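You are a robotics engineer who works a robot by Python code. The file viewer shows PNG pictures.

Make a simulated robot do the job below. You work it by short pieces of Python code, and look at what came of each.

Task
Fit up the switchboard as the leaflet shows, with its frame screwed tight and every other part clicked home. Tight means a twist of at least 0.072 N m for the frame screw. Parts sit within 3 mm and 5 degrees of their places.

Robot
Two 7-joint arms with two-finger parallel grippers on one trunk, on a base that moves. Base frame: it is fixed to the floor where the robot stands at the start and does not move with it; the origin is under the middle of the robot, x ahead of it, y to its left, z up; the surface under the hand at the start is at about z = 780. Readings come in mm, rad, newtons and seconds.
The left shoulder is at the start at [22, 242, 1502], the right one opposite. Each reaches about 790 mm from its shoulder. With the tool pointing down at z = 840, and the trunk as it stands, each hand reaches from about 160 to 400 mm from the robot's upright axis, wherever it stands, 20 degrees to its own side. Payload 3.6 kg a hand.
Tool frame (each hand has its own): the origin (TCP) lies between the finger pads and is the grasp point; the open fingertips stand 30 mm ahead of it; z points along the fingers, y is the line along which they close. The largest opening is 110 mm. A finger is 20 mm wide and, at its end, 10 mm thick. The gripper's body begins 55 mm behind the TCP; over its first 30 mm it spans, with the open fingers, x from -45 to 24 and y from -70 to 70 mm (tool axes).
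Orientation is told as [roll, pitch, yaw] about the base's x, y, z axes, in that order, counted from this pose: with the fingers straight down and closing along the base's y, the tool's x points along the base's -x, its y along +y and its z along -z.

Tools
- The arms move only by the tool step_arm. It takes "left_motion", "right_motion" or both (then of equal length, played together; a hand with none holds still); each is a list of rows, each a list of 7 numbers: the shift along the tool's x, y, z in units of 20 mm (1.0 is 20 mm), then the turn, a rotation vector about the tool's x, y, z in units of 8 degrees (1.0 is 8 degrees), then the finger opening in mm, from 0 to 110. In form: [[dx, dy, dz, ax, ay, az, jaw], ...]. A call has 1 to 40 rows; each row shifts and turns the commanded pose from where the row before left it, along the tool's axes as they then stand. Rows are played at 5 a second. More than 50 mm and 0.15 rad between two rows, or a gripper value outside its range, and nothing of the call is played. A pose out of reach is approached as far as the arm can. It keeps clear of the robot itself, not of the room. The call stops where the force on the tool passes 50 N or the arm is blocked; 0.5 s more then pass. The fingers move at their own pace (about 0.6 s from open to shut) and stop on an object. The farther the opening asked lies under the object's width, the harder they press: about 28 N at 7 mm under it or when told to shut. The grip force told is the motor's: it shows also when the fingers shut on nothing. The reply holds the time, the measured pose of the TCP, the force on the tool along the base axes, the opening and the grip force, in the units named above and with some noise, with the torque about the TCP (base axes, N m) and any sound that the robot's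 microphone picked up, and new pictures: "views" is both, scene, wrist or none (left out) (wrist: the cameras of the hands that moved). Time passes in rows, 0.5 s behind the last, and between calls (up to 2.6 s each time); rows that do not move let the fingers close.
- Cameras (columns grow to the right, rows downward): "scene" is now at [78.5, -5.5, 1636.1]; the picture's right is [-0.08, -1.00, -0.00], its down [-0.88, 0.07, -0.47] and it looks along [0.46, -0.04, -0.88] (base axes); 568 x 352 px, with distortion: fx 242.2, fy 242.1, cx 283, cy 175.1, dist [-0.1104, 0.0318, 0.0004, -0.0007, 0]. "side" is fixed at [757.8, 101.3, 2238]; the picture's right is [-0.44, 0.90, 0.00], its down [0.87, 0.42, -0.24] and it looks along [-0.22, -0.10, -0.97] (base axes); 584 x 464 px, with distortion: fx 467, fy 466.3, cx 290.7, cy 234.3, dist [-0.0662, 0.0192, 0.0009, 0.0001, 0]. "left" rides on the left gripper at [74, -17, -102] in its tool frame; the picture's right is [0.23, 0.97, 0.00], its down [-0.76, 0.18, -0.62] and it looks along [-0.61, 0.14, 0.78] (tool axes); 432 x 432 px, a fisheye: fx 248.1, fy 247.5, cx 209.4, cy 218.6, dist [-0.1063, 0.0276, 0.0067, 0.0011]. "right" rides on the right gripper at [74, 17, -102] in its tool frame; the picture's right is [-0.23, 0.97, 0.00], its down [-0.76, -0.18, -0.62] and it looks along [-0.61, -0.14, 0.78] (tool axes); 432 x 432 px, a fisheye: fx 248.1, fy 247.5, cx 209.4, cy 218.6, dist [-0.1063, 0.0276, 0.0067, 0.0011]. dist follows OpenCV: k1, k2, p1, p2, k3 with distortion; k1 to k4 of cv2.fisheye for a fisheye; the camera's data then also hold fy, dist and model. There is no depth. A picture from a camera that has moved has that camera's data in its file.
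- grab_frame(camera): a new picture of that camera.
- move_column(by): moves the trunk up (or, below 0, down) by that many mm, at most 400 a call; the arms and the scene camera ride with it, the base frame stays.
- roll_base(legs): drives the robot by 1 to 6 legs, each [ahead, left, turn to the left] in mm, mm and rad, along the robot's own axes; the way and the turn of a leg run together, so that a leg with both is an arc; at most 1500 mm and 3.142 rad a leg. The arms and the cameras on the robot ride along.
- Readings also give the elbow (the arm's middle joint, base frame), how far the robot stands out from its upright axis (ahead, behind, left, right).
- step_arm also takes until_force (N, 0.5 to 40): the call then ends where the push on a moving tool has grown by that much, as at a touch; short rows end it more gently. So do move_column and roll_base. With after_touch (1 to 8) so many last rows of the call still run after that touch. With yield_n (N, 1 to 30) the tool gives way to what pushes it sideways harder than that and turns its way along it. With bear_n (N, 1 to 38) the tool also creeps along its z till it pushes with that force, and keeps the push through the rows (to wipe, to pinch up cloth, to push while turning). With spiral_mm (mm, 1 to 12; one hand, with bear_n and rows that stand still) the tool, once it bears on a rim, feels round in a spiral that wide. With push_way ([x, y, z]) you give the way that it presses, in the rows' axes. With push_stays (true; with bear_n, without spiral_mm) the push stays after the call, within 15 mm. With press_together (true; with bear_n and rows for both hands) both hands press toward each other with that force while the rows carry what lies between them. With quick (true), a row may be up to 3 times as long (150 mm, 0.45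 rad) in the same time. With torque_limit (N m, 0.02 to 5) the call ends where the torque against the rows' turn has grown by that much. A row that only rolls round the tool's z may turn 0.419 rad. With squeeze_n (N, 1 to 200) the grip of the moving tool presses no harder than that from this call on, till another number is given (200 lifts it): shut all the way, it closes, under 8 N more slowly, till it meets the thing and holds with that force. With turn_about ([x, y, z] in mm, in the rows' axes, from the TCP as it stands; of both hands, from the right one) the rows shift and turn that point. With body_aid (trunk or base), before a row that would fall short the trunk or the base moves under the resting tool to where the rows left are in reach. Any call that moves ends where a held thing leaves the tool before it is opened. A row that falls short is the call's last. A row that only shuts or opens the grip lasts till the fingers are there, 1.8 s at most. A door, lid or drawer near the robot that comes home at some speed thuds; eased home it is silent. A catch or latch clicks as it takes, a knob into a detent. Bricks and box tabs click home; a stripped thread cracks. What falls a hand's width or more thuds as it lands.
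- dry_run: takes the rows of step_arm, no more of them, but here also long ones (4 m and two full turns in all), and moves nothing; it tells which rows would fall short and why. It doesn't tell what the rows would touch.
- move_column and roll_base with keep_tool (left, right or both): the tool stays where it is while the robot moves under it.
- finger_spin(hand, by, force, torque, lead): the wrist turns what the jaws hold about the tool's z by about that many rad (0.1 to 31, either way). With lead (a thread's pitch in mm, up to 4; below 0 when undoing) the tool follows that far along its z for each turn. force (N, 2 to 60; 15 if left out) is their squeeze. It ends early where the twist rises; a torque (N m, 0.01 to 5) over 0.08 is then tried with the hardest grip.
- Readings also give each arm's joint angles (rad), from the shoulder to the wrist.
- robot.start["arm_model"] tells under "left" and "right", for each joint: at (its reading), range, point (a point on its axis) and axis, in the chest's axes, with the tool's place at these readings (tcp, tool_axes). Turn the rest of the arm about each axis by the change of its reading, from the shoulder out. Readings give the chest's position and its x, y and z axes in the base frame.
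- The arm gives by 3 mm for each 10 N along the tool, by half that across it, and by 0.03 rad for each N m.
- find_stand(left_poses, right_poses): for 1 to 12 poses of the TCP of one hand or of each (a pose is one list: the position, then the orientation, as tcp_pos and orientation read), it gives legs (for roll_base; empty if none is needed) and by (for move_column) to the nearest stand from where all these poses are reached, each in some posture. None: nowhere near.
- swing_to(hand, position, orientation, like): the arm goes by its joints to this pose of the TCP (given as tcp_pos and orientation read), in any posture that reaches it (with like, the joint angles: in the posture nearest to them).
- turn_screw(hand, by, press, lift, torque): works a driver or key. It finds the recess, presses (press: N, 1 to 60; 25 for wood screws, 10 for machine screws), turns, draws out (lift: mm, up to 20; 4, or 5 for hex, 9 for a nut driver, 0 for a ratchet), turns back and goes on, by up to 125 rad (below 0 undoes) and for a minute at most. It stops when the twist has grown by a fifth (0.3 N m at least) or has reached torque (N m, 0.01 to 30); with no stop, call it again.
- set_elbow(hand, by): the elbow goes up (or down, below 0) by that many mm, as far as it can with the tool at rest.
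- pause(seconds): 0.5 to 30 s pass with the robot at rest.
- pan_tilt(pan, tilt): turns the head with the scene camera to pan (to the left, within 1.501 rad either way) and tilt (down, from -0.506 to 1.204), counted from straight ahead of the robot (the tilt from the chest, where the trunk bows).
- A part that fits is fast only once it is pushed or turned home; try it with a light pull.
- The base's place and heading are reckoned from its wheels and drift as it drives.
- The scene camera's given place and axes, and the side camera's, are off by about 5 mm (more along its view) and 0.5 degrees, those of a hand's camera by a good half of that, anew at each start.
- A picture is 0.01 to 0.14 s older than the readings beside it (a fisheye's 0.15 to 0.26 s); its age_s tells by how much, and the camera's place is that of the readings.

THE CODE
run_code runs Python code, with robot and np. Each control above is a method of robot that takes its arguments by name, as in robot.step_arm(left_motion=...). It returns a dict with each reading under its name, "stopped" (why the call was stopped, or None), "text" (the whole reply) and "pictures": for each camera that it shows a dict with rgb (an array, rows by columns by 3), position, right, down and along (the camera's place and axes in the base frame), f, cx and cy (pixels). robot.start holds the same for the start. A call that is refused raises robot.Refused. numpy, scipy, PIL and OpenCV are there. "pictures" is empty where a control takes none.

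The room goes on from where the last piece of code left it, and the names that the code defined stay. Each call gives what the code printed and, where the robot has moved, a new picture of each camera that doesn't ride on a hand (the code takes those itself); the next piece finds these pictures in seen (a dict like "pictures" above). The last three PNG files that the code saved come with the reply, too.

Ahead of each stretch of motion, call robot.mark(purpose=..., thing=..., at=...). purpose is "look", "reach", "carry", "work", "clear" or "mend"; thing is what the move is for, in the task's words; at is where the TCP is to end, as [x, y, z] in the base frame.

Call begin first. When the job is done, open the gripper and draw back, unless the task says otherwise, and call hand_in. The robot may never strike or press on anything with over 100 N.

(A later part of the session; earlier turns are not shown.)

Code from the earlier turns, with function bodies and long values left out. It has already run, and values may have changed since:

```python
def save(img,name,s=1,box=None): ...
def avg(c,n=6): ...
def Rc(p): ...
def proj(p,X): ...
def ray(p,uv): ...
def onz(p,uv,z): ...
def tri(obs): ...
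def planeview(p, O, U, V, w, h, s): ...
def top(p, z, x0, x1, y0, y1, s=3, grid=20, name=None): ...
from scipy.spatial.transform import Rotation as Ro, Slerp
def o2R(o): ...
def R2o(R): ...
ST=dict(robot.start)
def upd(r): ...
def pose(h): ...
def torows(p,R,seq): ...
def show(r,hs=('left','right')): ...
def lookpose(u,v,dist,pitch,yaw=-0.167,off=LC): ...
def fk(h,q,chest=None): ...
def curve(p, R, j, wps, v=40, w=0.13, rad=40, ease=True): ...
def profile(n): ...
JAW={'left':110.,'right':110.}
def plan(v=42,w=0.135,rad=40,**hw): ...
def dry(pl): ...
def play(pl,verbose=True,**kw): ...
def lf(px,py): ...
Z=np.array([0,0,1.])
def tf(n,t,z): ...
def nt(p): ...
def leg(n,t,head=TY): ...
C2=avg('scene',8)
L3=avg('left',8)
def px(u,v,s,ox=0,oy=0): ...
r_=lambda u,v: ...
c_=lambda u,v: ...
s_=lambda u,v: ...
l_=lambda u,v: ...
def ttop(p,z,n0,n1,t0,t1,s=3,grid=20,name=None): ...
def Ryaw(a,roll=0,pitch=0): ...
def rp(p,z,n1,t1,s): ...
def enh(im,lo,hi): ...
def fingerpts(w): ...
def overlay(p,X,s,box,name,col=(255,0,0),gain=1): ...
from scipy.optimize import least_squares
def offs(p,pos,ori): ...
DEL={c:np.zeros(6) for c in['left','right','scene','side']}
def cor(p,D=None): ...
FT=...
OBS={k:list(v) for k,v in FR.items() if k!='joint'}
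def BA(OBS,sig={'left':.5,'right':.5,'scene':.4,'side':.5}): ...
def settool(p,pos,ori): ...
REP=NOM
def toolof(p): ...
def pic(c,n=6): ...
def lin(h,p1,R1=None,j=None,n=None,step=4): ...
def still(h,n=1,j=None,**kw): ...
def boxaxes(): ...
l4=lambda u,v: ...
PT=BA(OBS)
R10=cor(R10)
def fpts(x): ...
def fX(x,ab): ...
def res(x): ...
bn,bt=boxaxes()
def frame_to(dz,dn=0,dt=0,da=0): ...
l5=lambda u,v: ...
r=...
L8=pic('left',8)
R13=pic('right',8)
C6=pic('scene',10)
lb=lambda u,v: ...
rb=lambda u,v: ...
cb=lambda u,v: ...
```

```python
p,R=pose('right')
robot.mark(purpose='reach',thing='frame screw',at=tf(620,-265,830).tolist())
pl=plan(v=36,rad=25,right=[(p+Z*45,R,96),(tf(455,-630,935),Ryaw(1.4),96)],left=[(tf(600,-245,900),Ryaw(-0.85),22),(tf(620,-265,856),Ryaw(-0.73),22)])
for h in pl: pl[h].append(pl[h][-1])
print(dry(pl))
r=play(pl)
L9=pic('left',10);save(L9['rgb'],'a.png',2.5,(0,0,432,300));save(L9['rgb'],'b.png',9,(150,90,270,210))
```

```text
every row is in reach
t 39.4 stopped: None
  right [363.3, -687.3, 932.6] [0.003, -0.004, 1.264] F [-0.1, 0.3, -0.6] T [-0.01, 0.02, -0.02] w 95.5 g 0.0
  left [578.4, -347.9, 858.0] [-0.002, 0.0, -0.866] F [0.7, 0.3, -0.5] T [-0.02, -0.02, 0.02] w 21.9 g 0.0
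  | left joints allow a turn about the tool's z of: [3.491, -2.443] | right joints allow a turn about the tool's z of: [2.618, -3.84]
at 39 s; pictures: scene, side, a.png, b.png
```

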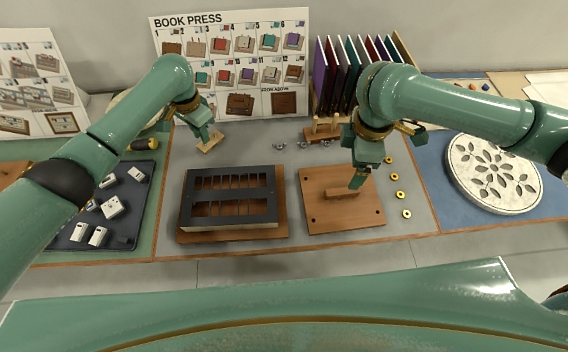

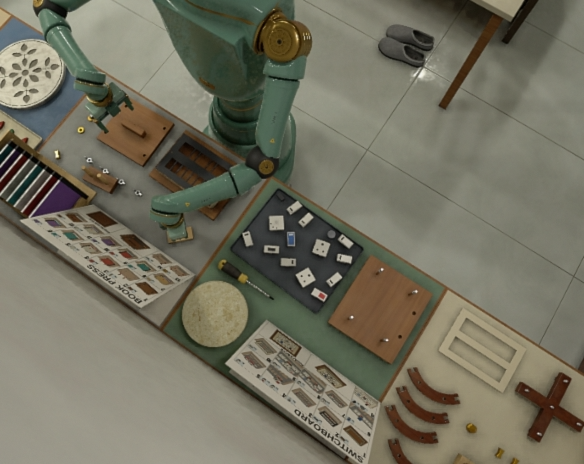

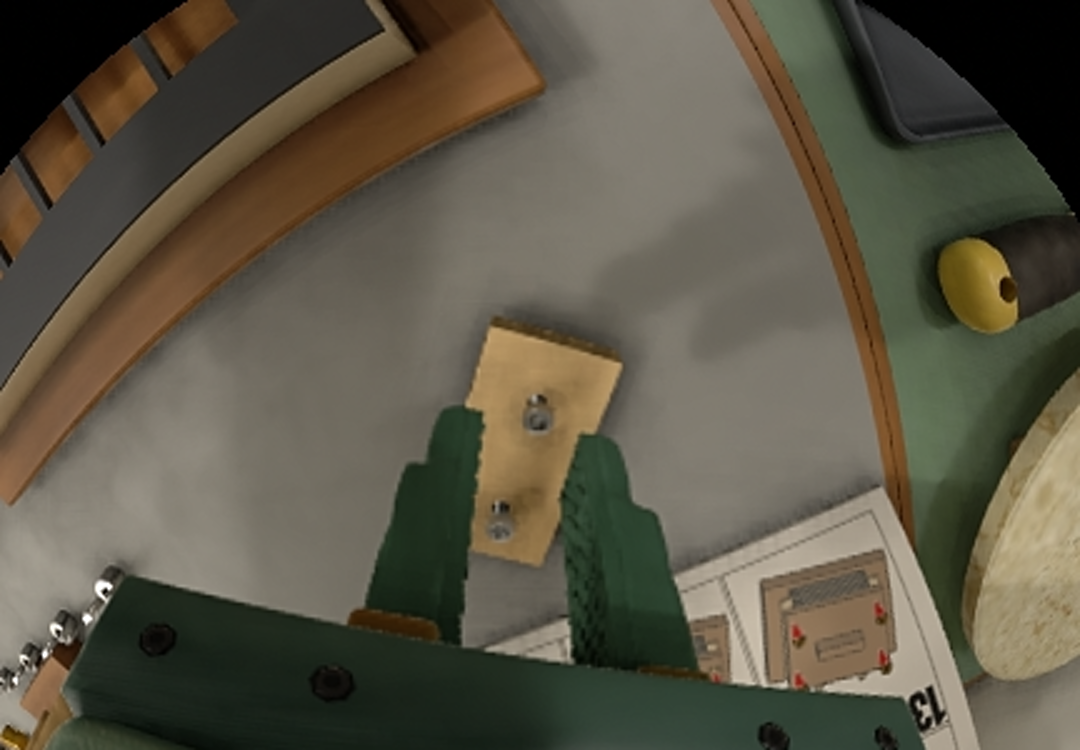

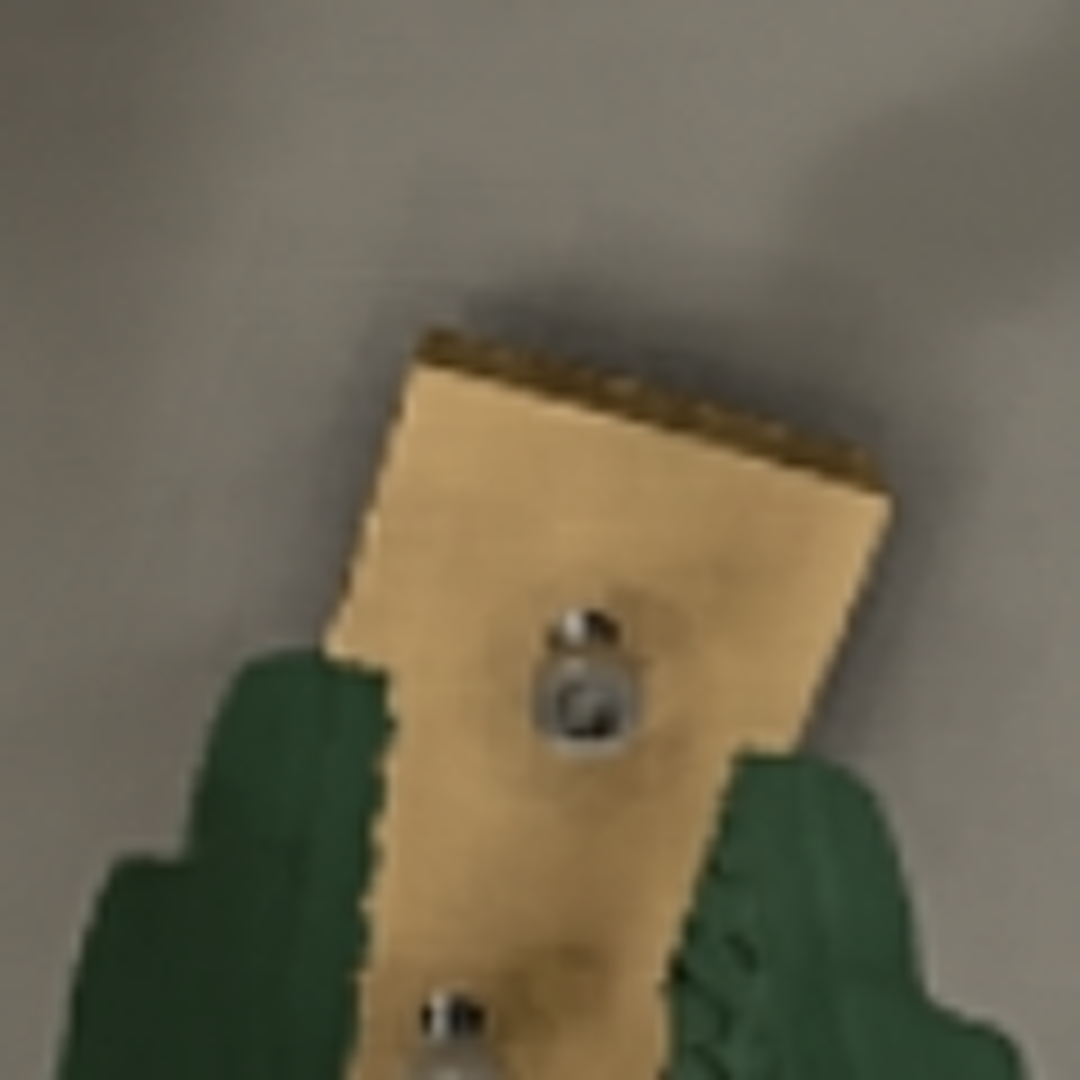

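```python
l9=lambda u,v:(L9,px(u,v,9,150,90))
OBS['headNear']=[l9(586,707),lb(605,393),cb(280,410)]
OBS['headFar']=[(L9,px(500,527,2.5)),lb(308,548),rb(245,505),cb(487,240)]
OBS['c3']=[l9(412,365),lb(670,102),cb(290,620)];OBS['c4']=[l9(893,496),lb(890,378),cb(168,520)]
OBS['c1']=[lb(305,672),rb(92,468),cb(512,135),(L9,px(541,567,2.5))];OBS['c2']=[lb(72,440),rb(148,172),cb(692,268)]
OBS.pop('blk');OBS.pop('blk2');OBS.pop('boxFL')
OBS['frFL']=[(L9,px(383,31,2.5)),(C6,px(192,140,10,168,155))]
FTS=[('right',)+FT['right'],('left',)+FT['left'],('left',L9,[([10,-10.95,30],l9(388,672)[1]),([10,10.95,30],l9(735,752)[1])])]
def BA(OBS,sig={'left':.5,'right':.5,'scene':.4,'side':.5},psig=0.7):
    keys=list(OBS);cams=['left','right','scene','side']
    X0=np.array([tri([(cor(p),uv) for p,uv in OBS[k]])[0] for k in keys])
    raw=lambda p:p.get('raw',p)
    pics=list({id(raw(p)):raw(p) for k in keys for p,uv in OBS[k] if p['cam']!='side'}.values());pi={id(p):i for i,p in enumerate(pics)};npi=len(pics)
    def res(x):
        D={c:x[6*i:6*i+6]*[1,1,1,.001,.001,.001] for i,c in enumerate(cams)};tip=x[24:27];dp=x[27:27+3*npi].reshape(-1,3);X=x[27+3*npi:].reshape(-1,3);o=[];cache={}
        for k,Xk in zip(keys,X):
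            for p,uv in OBS[k]:
                p=raw(p)
                if id(p) not in cache:
                    q=cor(p,D)
                    if id(p) in pi:q['position']=q['position']+dp[pi[id(p)]]
                    cache[id(p)]=q
                o+=list((proj(cache[id(p)],Xk)[0]-uv)/sig[p['cam']])
        for h,p,ls in FTS:
            P_,R_=toolof(p);q=cor(p,D)
            for Xt,uv in ls:
                Xt=np.array(Xt,float);Xt=Xt+[np.sign(Xt[0])*tip[0],np.sign(Xt[1])*tip[1],tip[2]]
                o+=list((proj(q,P_+R_@Xt)[0]-uv)/.5)
        for i,c in enumerate(cams):
            s=[1.2,1.2,1.2,5,5,5] if i<2 else [6,6,8,8,8,8]
            o+=list(x[6*i:6*i+6]/s)
        o+=list(tip/[.7,.4,1.2]);o+=list(dp.ravel()/psig)
        return np.array(o)
    sol=least_squares(res,np.r_[np.concatenate([DEL[c]*[1,1,1,1000,1000,1000] for c in cams]),np.zeros(3+3*npi),X0.ravel()],loss='soft_l1')
    for i,c in enumerate(cams):DEL[c]=sol.x[6*i:6*i+6]*[1,1,1,.001,.001,.001];print(c,sol.x[6*i:6*i+6])
    print('rms',np.sqrt(np.mean(sol.fun**2)),'tip',sol.x[24:27],'max dp',np.abs(sol.x[27:27+3*npi]).max())
    for h in REP: print(h,'true in tool',REP[h][0]+REP[h][1]@DEL[h][:3])
    return dict(zip(keys,sol.x[27+3*npi:].reshape(-1,3)))
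PT=BA(OBS)
for k in['headNear','headFar','c1','c2','c3','c4','bossL','bossR','frFL','w2']:print(k,nt(PT[k]))
L9=cor(L9);P_,R_=toolof(L9)
for z in(803,805,807):print(z,R_.T@(onz(L9,l9(586,707)[1],z)[0]-P_))
print('base',R_.T@(onz(L9,l9(585,632)[1],792)[0]-P_),'head dia',np.linalg.norm(np.diff(onz(L9,[l9(533,700)[1],l9(640,715)[1]],805),axis=0)))
```

```text
left [-0.2   0.57  0.41  3.93  0.99 -0.28]
right [ 0.7  -0.41 -0.52 -2.27 -1.59 -1.86]
scene [ 4.2  -0.08  4.63 10.12  4.23  2.08]
side [ 2.87  3.24 -1.14 -2.78  5.06 -0.55]
rms 0.7284949313917448 tip [-0.7   0.79 -0.18] max dp 1.5979955141614577
left true in tool [  73.28  -17.04 -102.04]
right true in tool [  74.47   17.83 -102.15]
headNear [ 624.1  -264.29  801.5 ]
headFar [ 651.07 -292.04  802.74]
c1 [ 680.15 -292.38  791.38]
c2 [ 648.5  -320.82  794.03]
c3 [ 595.17 -264.17  789.71]
c4 [ 631.72 -235.89  770.44]
bossL [ 438.35 -247.38  836.49]
bossR [ 434.26 -449.54  836.59]
frFL [ 514.6  -238.85  840.31]
w2 [ 476.83 -790.71  787.75]
803 [-2.41  4.56 54.99]
805 [-1.45  4.29 52.99]
807 [-0.49  4.01 50.99]
base [-0.87  4.32 65.99] head dia 8.40563587284364
at 39 s; pictures: none, as the robot has not moved
```

```python
OBS.pop('c4')
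s1=onz(L9,l9(586,707)[1],806)[0];print(nt(s1))
Rs=Ryaw(-0.73)
pl=plan(v=12,rad=8,left=[([s1[0],s1[1],846],Rs,18),([s1[0],s1[1],830.5],Rs,18)]);pl['left'].append(pl['left'][-1])
r=play(pl);print(s1)
L10=pic('left',10);P_,R_=toolof(L10)
overlay(L10,np.array([[0,0,z] for z in(20,24,30,38,50)])@R_.T+P_,10,(150,130,260,240),'a.png',gain=1.3)
```

```text
[ 623.91 -263.27  806.  ]
t 40.6 stopped: None
  left [583.0, -346.3, 828.5] [-0.002, 0.002, -0.867] F [0.4, -0.6, 0.0] T [-0.03, 0.01, 0.02] w 18.9 g 0.0
  | left joints allow a turn about the tool's z of: [3.316, -2.618]
[ 582.11 -346.01  806.  ]
at 41 s; pictures: scene, side, a.png
```

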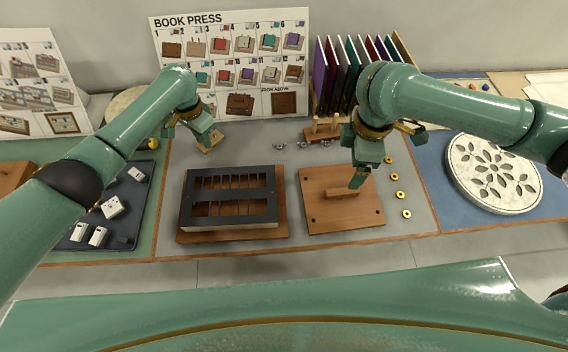

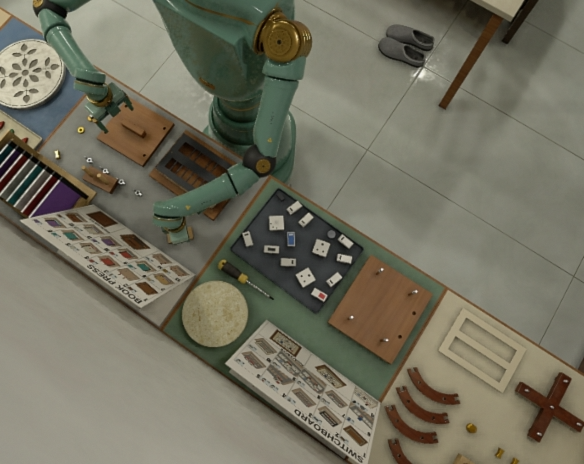

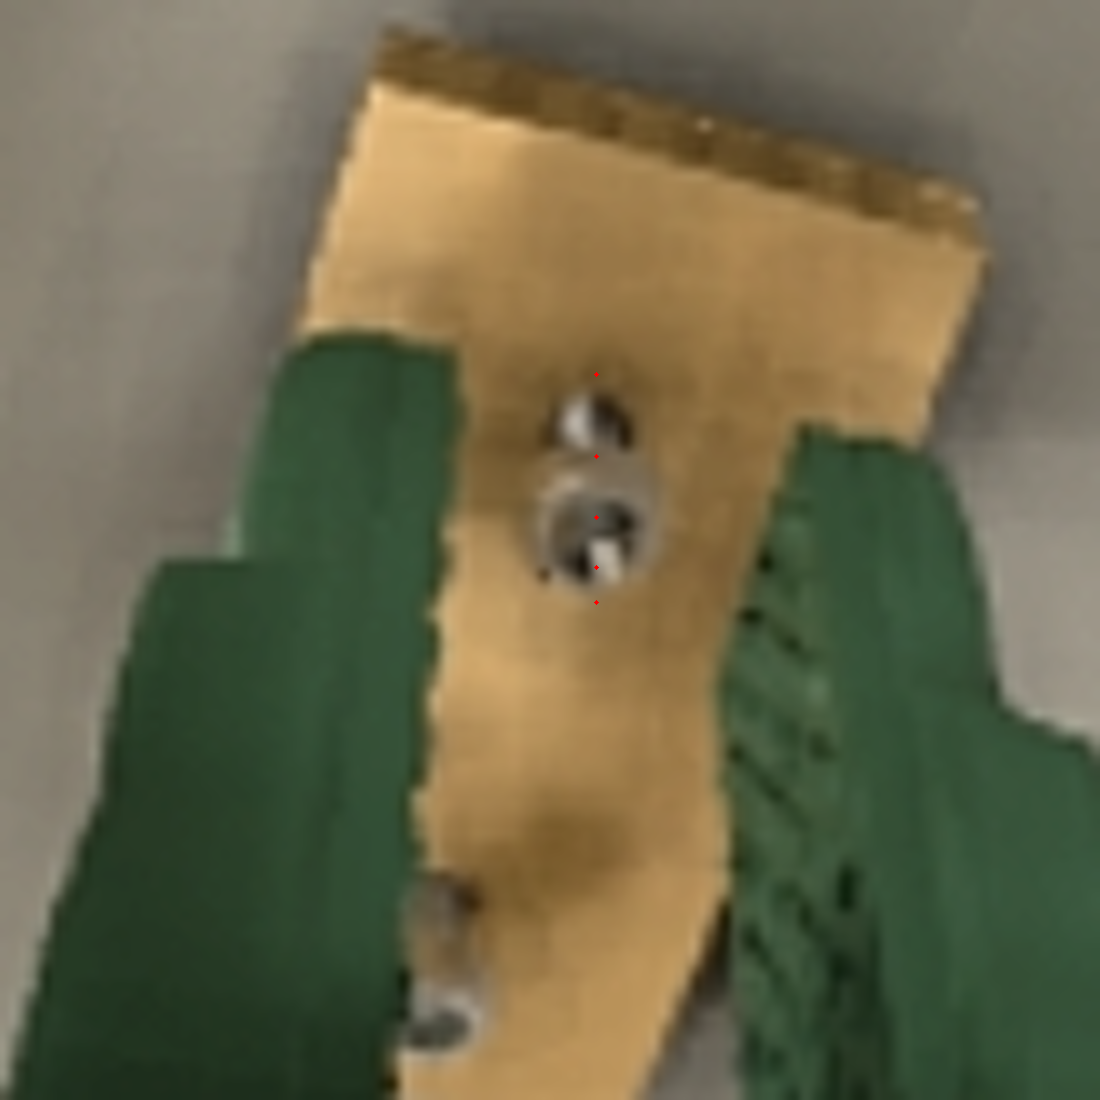

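```python
def height_over(p,uv,X):
    d=ray(p,uv)[0];c=p['position'];t=((X[:2]-c[:2])@d[:2])/(d[:2]@d[:2]);return c[2]+t*d[2]
l10=lambda u,v:px(u,v,10,150,130)
for a,b in[((385,27),(374,78)),((972,200),(987,252))]:
    X=onz(L10,l10(*a),780.2)[0];print(nt(X),height_over(L10,l10(*b),X))
X=onz(cor(L3),lb(685,52)[1],780.2)[0];print(nt(X),height_over(cor(L3),lb(670,102)[1],X))
X=onz(cor(R10),rb(200,95)[1],780.2)[0];print(nt(X),height_over(cor(R10),rb(148,172)[1],X))
for z in(790,792):
    B=onz(L10,l10(596,425),z)[0];print(z,R_.T@(B-P_),nt(B),height_over(L10,l10(596,540),B))
print(nt(tri([(L10,l10(596,425)),lb(622,325)])[0]),nt(tri([(L10,l10(596,540)),lb(605,393)])[0]))
```

```text
[ 595.21 -262.55  780.2 ] 790.3730974486656
[ 624.   -234.89  780.2 ] 788.8612986192298
[ 595.39 -264.6   780.2 ] 789.8099613947154
[ 649.55 -319.58  780.2 ] 791.3150249420293
790 [ 1.95 -0.45 38.5 ] [ 622.97 -262.47  790.  ] 804.8194000014996
792 [ 2.97 -0.69 36.51] [ 622.06 -261.97  792.  ] 806.6087717410677
[ 625.16 -264.21  787.22] [ 627.36 -265.03  796.99]
at 41 s; pictures: none, as the robot has not moved
```

```python
CMD={h:(np.array(ST[h+'_tcp_pos'],float),o2R(ST[h+'_orientation'])) for h in('left','right')}
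def meas(h): return np.array(ST[h+'_tcp_pos'],float),o2R(ST[h+'_orientation'])
def pose(h): return CMD[h]
def sync(*hs):
    for h in hs or('left','right'):CMD[h]=meas(h)
def err(h):
    p,R=meas(h);q,Q=CMD[h];return nt(p-q),1000*nt(Ro.from_matrix(R@Q.T).as_rotvec())
def play(pl,verbose=True,**kw):
    n=len(next(iter(pl.values())));rows={h:torows(*pose(h),sq) for h,sq in pl.items()}
    for i in range(0,n,40):
        r=upd(robot.step_arm(**{h+'_motion':rows[h][i:i+40] for h in pl},**{'views':'none',**kw}))
        for h in pl: JAW[h]=rows[h][i:i+40][-1][6];CMD[h]=pl[h][i:i+40][-1][:2]
        if r['stopped'] or 'out of reach' in r['text'] or any(k in kw for k in('bear_n','yield_n')):
            sync(*pl)
            if r['stopped']: break
    if verbose:
        show(r,list(pl))
        for h in pl:print('   ',h,'ntz',nt(meas(h)[0]),'err',*err(h),'F',nt(ST[h+'_ft_force']))
    return r
def hold(pl,n=1):
    for h in pl: pl[h]=pl[h]+[pl[h][-1]]*n
    return pl
p,R=pose('left');q=p+R@[1.9,-0.4,0]
robot.mark(purpose='carry',thing='frame screw',at=tf(434.5,-449.6,880).tolist())
r=play({'left':[(q,R,18),(q,R,0),(q,R,0),(q,R,0)]})
r=play(hold(plan(v=10,left=[(q+Z*32,R,0)])))
L11=pic('left',10);P_,R_=toolof(L11)
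overlay(L11,np.array([[0,0,z] for z in(20,24,30,38,50)])@R_.T+P_,10,(150,130,260,240),'a.png',gain=1.5)
```

```text
t 41.7 stopped: None
  left [580.7, -344.5, 828.3] [-0.002, 0.002, -0.867] F [0.0, 0.0, -0.4] T [-0.02, -0.02, 0.0] w 7.9 g 28.3
  | left joints allow a turn about the tool's z of: [3.316, -2.618]
    left ntz [ 622.31 -261.96  828.3 ] err [-0.84  0.5  -0.2 ] [0. 0. 0.] F [ 0.   0.  -0.4]
t 43.2 stopped: None
  left [579.7, -344.4, 861.0] [-0.001, 0.002, -0.867] F [0.6, 0.3, 0.2] T [-0.05, -0.03, 0.01] w 7.9 g 28.1
  | left joints allow a turn about the tool's z of: [3.491, -2.443]
    left ntz [ 621.3 -262.   861. ] err [-1.85  0.46  0.5 ] [ 0.75 -0.67 -0.  ] F [0.55 0.38 0.2 ]
at 43 s; pictures: scene, side, a.png
```

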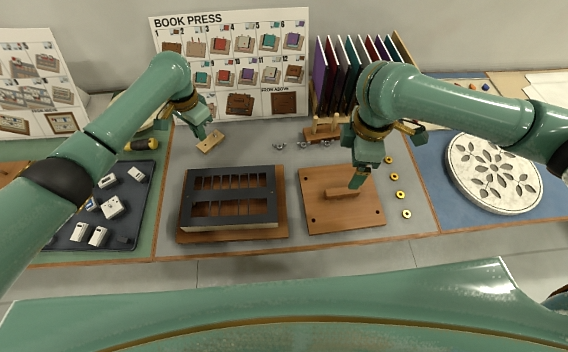

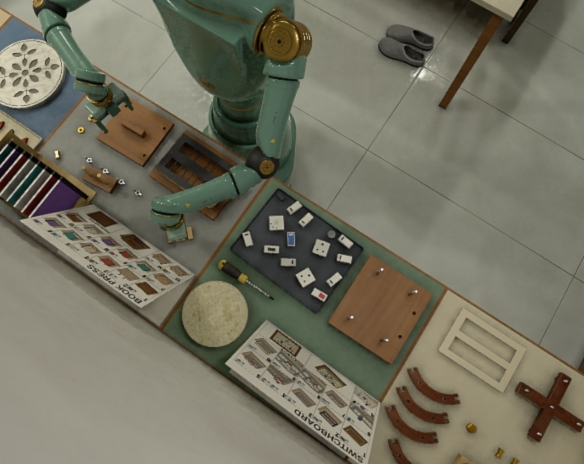

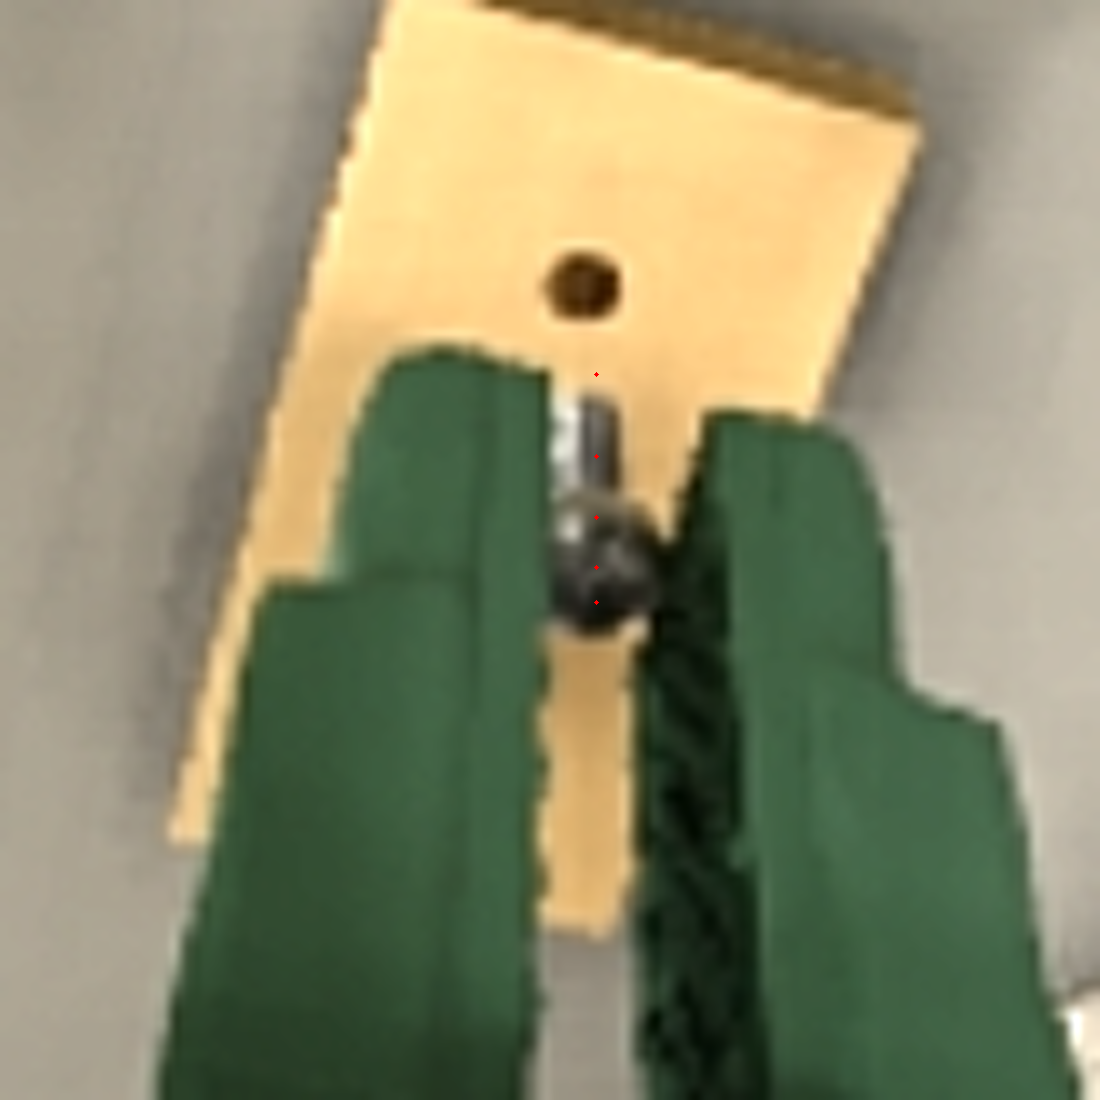

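```python
ZF=839.5
hR=tf(434.6,-449.5,ZF);hL=tf(438.6,-247.6,ZF)
p,R=pose('left')
pl=hold(plan(v=38,rad=30,left=[(tf(590,-290,905),Rs,0),(hR+Z*65+tf(10,8,0),Rs,0),(hR+Z*49,Rs,0)]),2);print(dry(pl))
r=play(pl)
L12=pic('left',10);P_,R_=toolof(L12)
overlay(L12,np.r_[np.array([[0,0,z] for z in(42.3,P_[2]-ZF)])@R_.T+P_],10,(150,110,260,220),'a.png',gain=1.8)
R14=pic('right',10);save(enh(R14['rgb'],0,170),'b.png',2.5,(0,0,432,300))
```

```text
every row is in reach
t 45.7 stopped: None
  left [367.2, -503.7, 886.7] [0.003, -0.002, -0.865] F [-0.4, -0.5, 0.0] T [0.0, -0.03, 0.01] w 7.9 g 28.2
  | left joints allow a turn about the tool's z of: [4.538, -1.571]
    left ntz [ 432.55 -448.83  886.7 ] err [-2.05  0.67 -1.8 ] [ 0.91 -3.49  2.  ] F [-0.33 -0.55  0.  ]
at 46 s; pictures: scene, side, a.png, b.png
```

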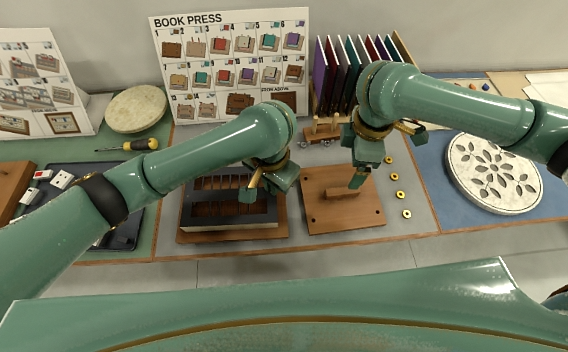

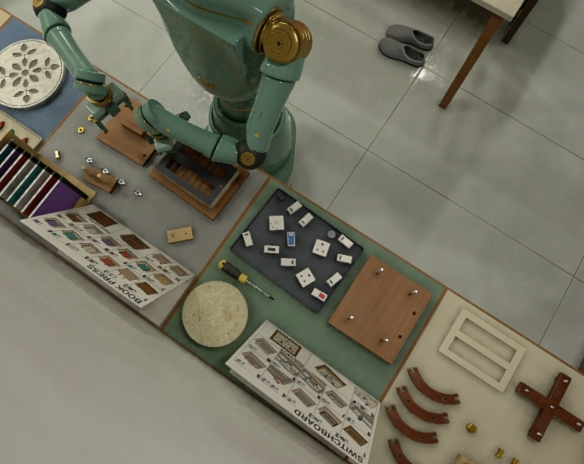

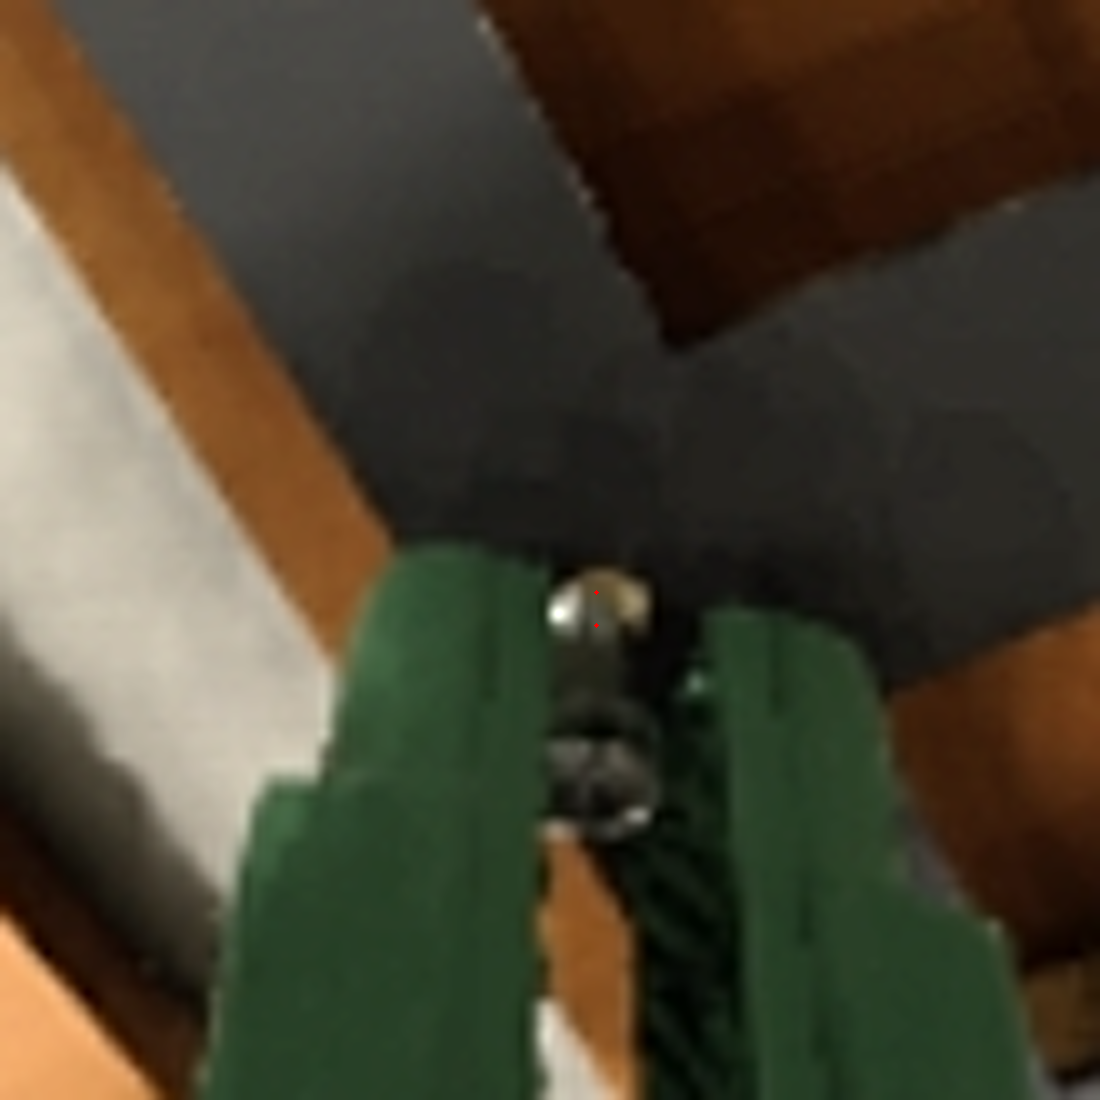

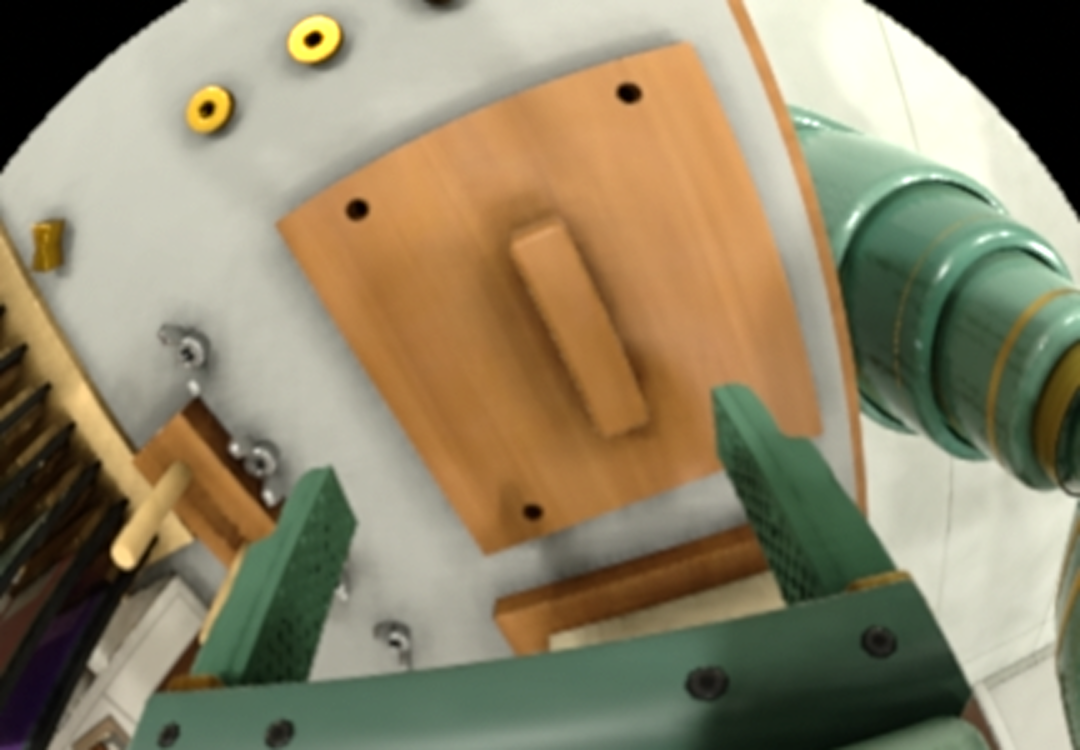

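```python
l12=lambda u,v:px(u,v,10,150,110)
H=onz(L12,l12(613,608),ZF)[0];K=onz(L12,l12(678,356),ZF)[0];H2=K+14.43*bn-(100.6-87.55)*bt
print(nt(H),nt(H2),R_.T@(H-P_),R_.T@(H2-P_))
d=ray(L11,l10(586,427))[0];c=L11['position'];P1,R1_=toolof(L11);dt=R1_.T@d;ct=R1_.T@(c-P1);tipT=ct+dt*(42.3-ct[2])/dt[2];print('tip',tipT)
d=R1_.T@ray(L11,l10(598,575))[0];print('head',ct+d*(23.3-ct[2])/d[2])
save(enh(ttop(L12,ZF,350,520,-480,-330,6,20),0,110),'a.png')
```

```text
[ 434.33 -448.36  839.5 ] [ 434.13 -449.08  839.5 ] [-0.92  1.4  47.21] [-1.25  0.73 47.2 ]
tip [-0.27 -0.61 42.3 ]
head [-0.11  0.15 23.3 ]
at 46 s; pictures: a.png
```

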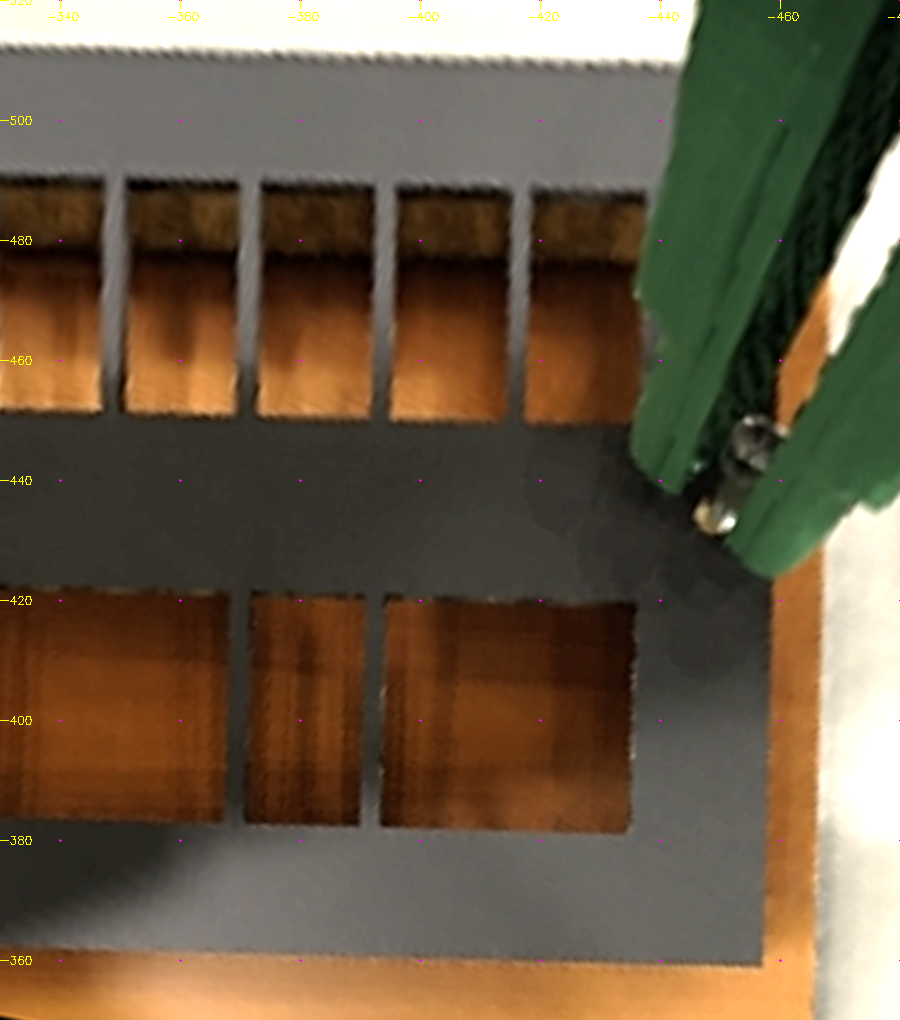

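```python
p,R=pose('left');q=p+R@[-0.85,1.5,0]
r=play({'left':[(q-Z*1.0,R,0)]+[(q-Z*(1+2*k),R,0) for k in range(1,8)]},until_force=2.5)
L13=pic('left',10);P_,R_=toolof(L13)
overlay(L13,np.r_[np.array([[0,0,z] for z in(42.3,P_[2]-ZF)])@R_.T+P_],10,(150,110,260,220),'a.png',gain=1.8)
```

```text
t 47.8 stopped: None
  left [368.2, -503.8, 872.8] [0.003, -0.002, -0.865] F [-0.4, -0.2, 0.8] T [-0.01, -0.02, 0.0] w 7.9 g 28.3
  | left joints allow a turn about the tool's z of: [4.363, -1.571]
    left ntz [ 433.55 -448.79  872.8 ] err [-2.68  0.16 -0.7 ] [ 0.91 -3.49  2.  ] F [-0.37 -0.25  0.8 ]
at 48 s; pictures: scene, side, a.png
```

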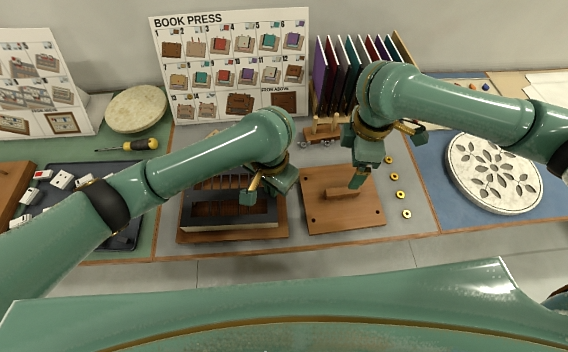

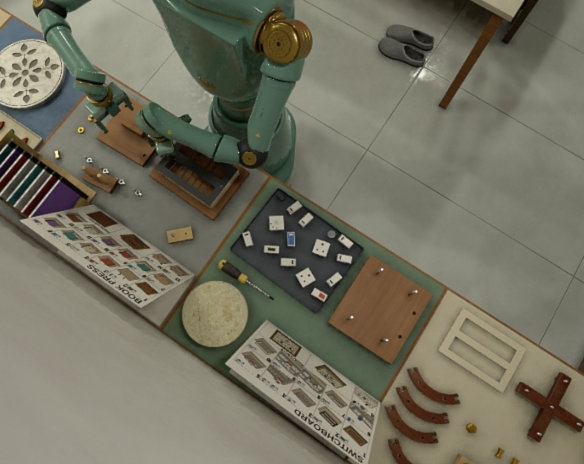

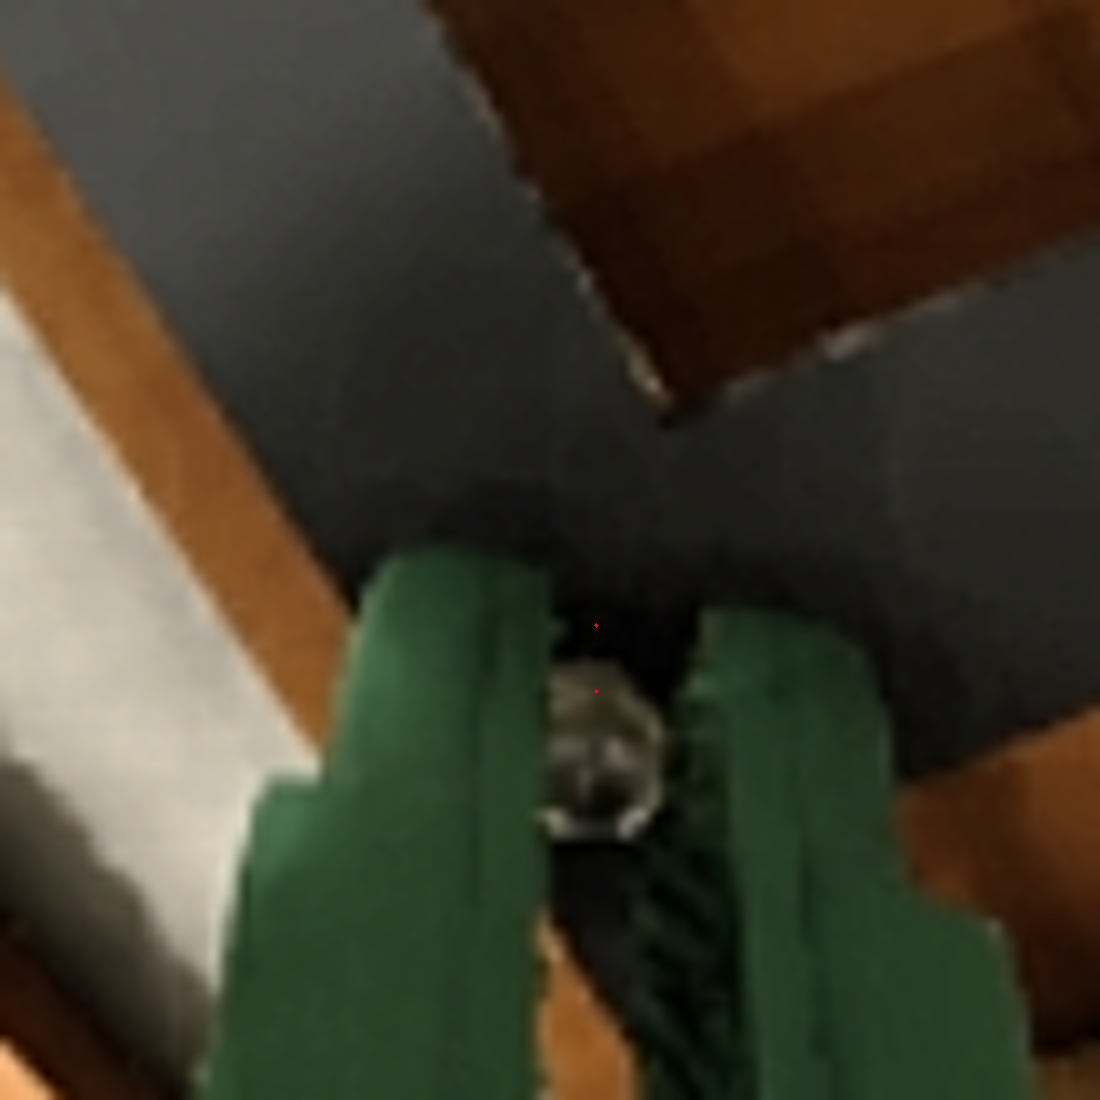

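```python
p,R=pose('left')
r=play({'left':[(p-Z*1.2,R,0),(p-Z*2.4,R,0),(p-Z*2.4,R,0),(p-Z*2.4,R,0)]},until_force=2.5)
```

```text
t 48.7 stopped: stopped in row 2 (left hand): the force on the tool changed by as much as was asked; the commanded pose now lies on the row's line, as far along as the tool got
  left [368.8, -503.5, 872.0] [0.003, 0.0, -0.865] F [-1.3, 0.5, -1.3] T [-0.01, 0.05, -0.02] w 7.9 g 28.7
  | left joints allow a turn about the tool's z of: [4.363, -1.571] | stopped in row 2 (left hand): the force on the tool changed by as much as was asked; the commanded pose now lies on the row's line, as far along as the tool got
    left ntz [ 434.11 -448.41  872.  ] err [0. 0. 0.] [0. 0. 0.] F [-1.36  0.32 -1.3 ]
at 49 s; pictures: scene, side
```

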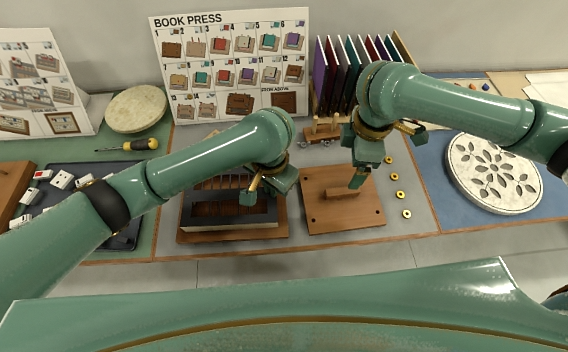

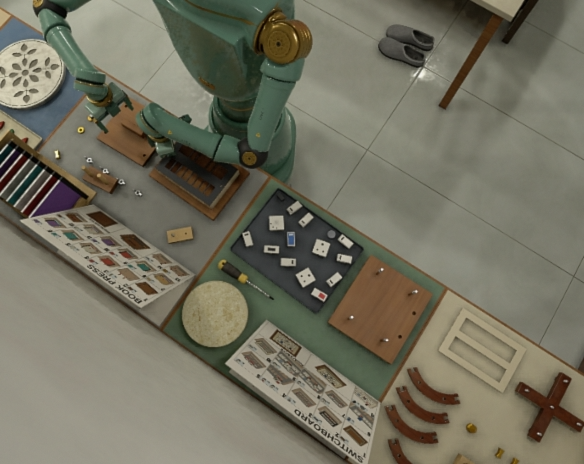

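```python
robot.mark(purpose='work',thing='frame screw',at=(hR+Z*30.7).tolist())
r=play(plan(right=[(tf(450,-700,935),Ryaw(1.2),96)]),verbose=False)
r=upd(robot.finger_spin(hand='left',by=12.6,force=15,lead=0.25));print(r['text']);sync('left');JAW['left']=ST['left_grip_width']
L14=pic('left',10);P_,R_=toolof(L14)
overlay(L14,np.array([[0,0,z] for z in(20,24,28,P_[2]-ZF)])@R_.T+P_,10,(150,110,260,220),'a.png',gain=1.8)
```

```text
time_s: 85.2
left_tcp_pos: [369.9, -504.1, 872.8]
left_orientation: [0.008, 0.004, 2.23]
left_ft_force: [-0.2, 0.8, -0.4]
left_mean force: [0.04, -0.12, -0.28]
left_wrist_torque: [0.05, 0.06, 0.0]
left_grip_width: 15.8
left_grip_force: 0.0
left_joint angles: [1.243, 0.225, -1.651, 1.744, 1.674, -1.772, -1.812]
left_elbow: [381.1, -215.3, 1101.5]
right_tcp_pos: [351.0, -755.4, 936.0]
right_orientation: [0.0, -0.001, 1.066]
right_ft_force: [-0.3, 0.3, -0.1]
right_mean force: [0.13, 0.11, -0.05]
right_wrist_torque: [0.0, -0.01, 0.02]
right_grip_width: 95.5
right_grip_force: 0.0
right_joint angles: [1.089, 1.019, -1.26, 2.128, 1.822, -1.894, 0.466]
right_elbow: [155.3, -970.6, 1140.6]
trunk travel left (down, up): [-350.0, 413.0]
robot x, y, heading: [6.2, -453.3, -0.134]
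stands out: [459.0, 279.0, 336.0, 562.0]
chest position: [43.3, -455.7, 1236.8]
chest axes: [[0.9851, -0.1348, -0.1066], [0.1356, 0.9908, 0.0001], [0.1056, -0.0145, 0.9943]]
head pan, tilt: [-0.08, 1.086]
fingers rolled: 12.601
strokes: 5
at 85 s; pictures: scene, side, a.png
```

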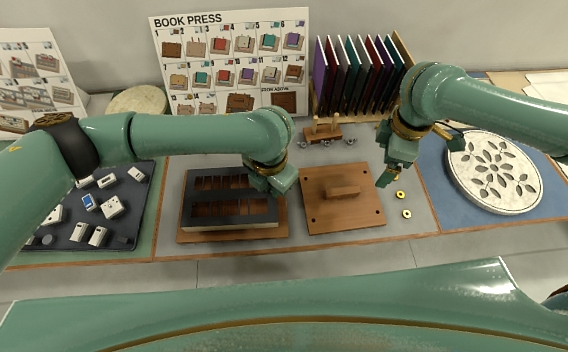

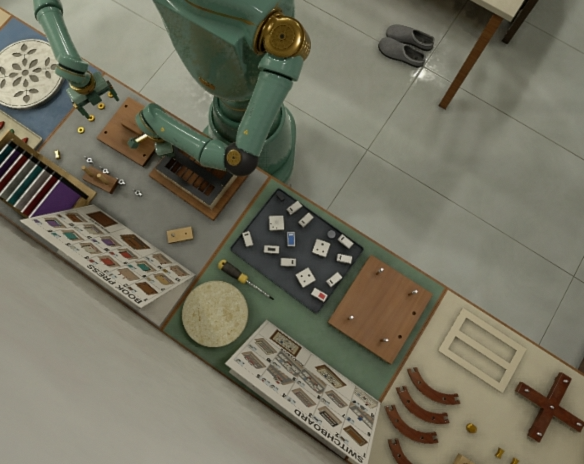

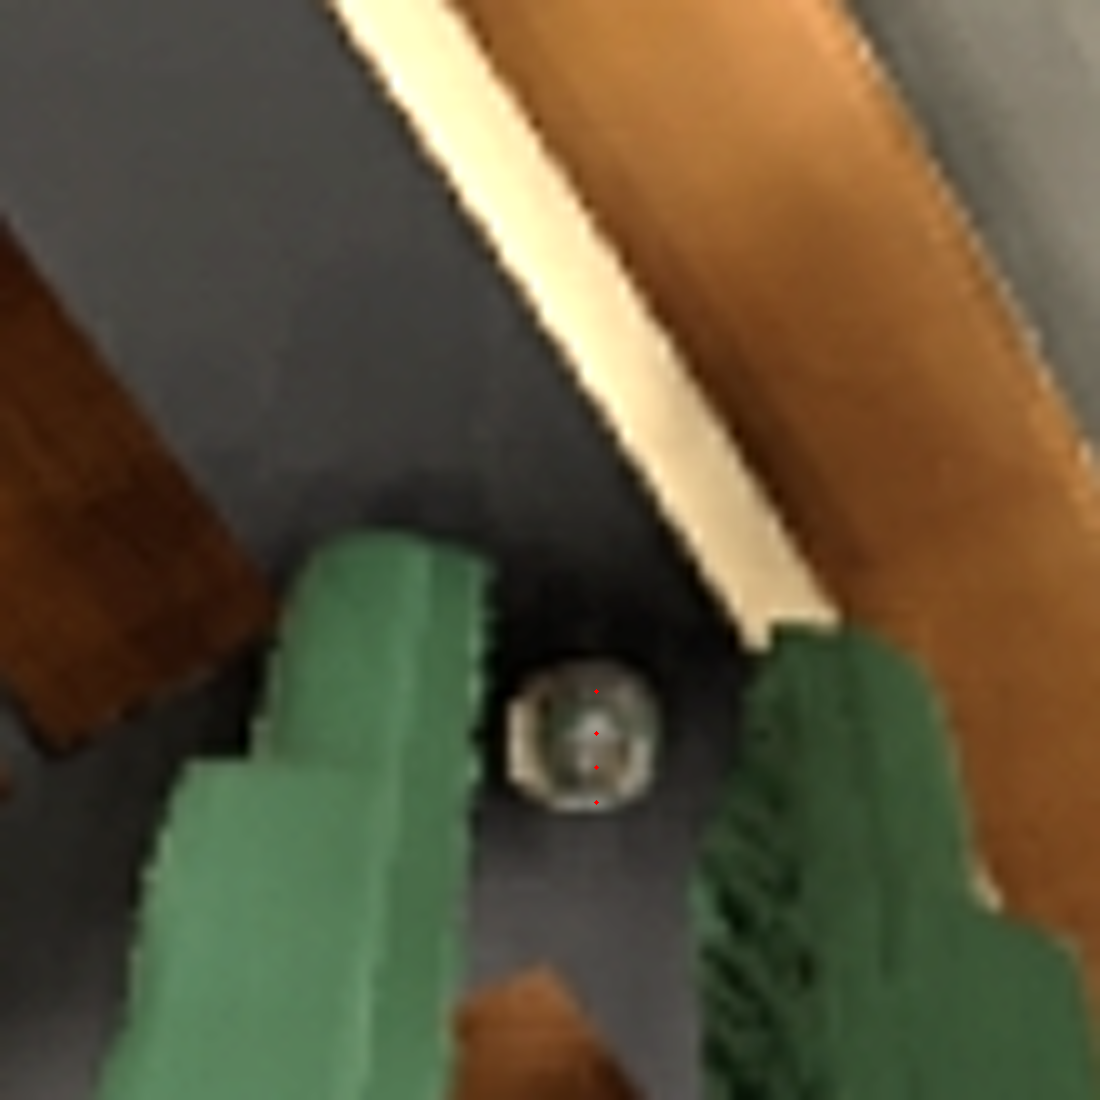

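```python
save(enh(ttop(L14,ZF,380,500,-500,-380,8,20),0,110),'a.png')
l14=lambda u,v:px(u,v,10,150,110)
for uv in[(277,603),(60,759),(547,966)]:print(nt(onz(L14,l14(*uv),ZF)[0]))
print(nt(P_))
```

```text
[ 450.98 -435.82  839.5 ]
[ 449.46 -417.42  839.5 ]
[ 418.86 -435.4   839.5 ]
[ 435.28 -448.86  872.8 ]
at 85 s; pictures: a.png
```

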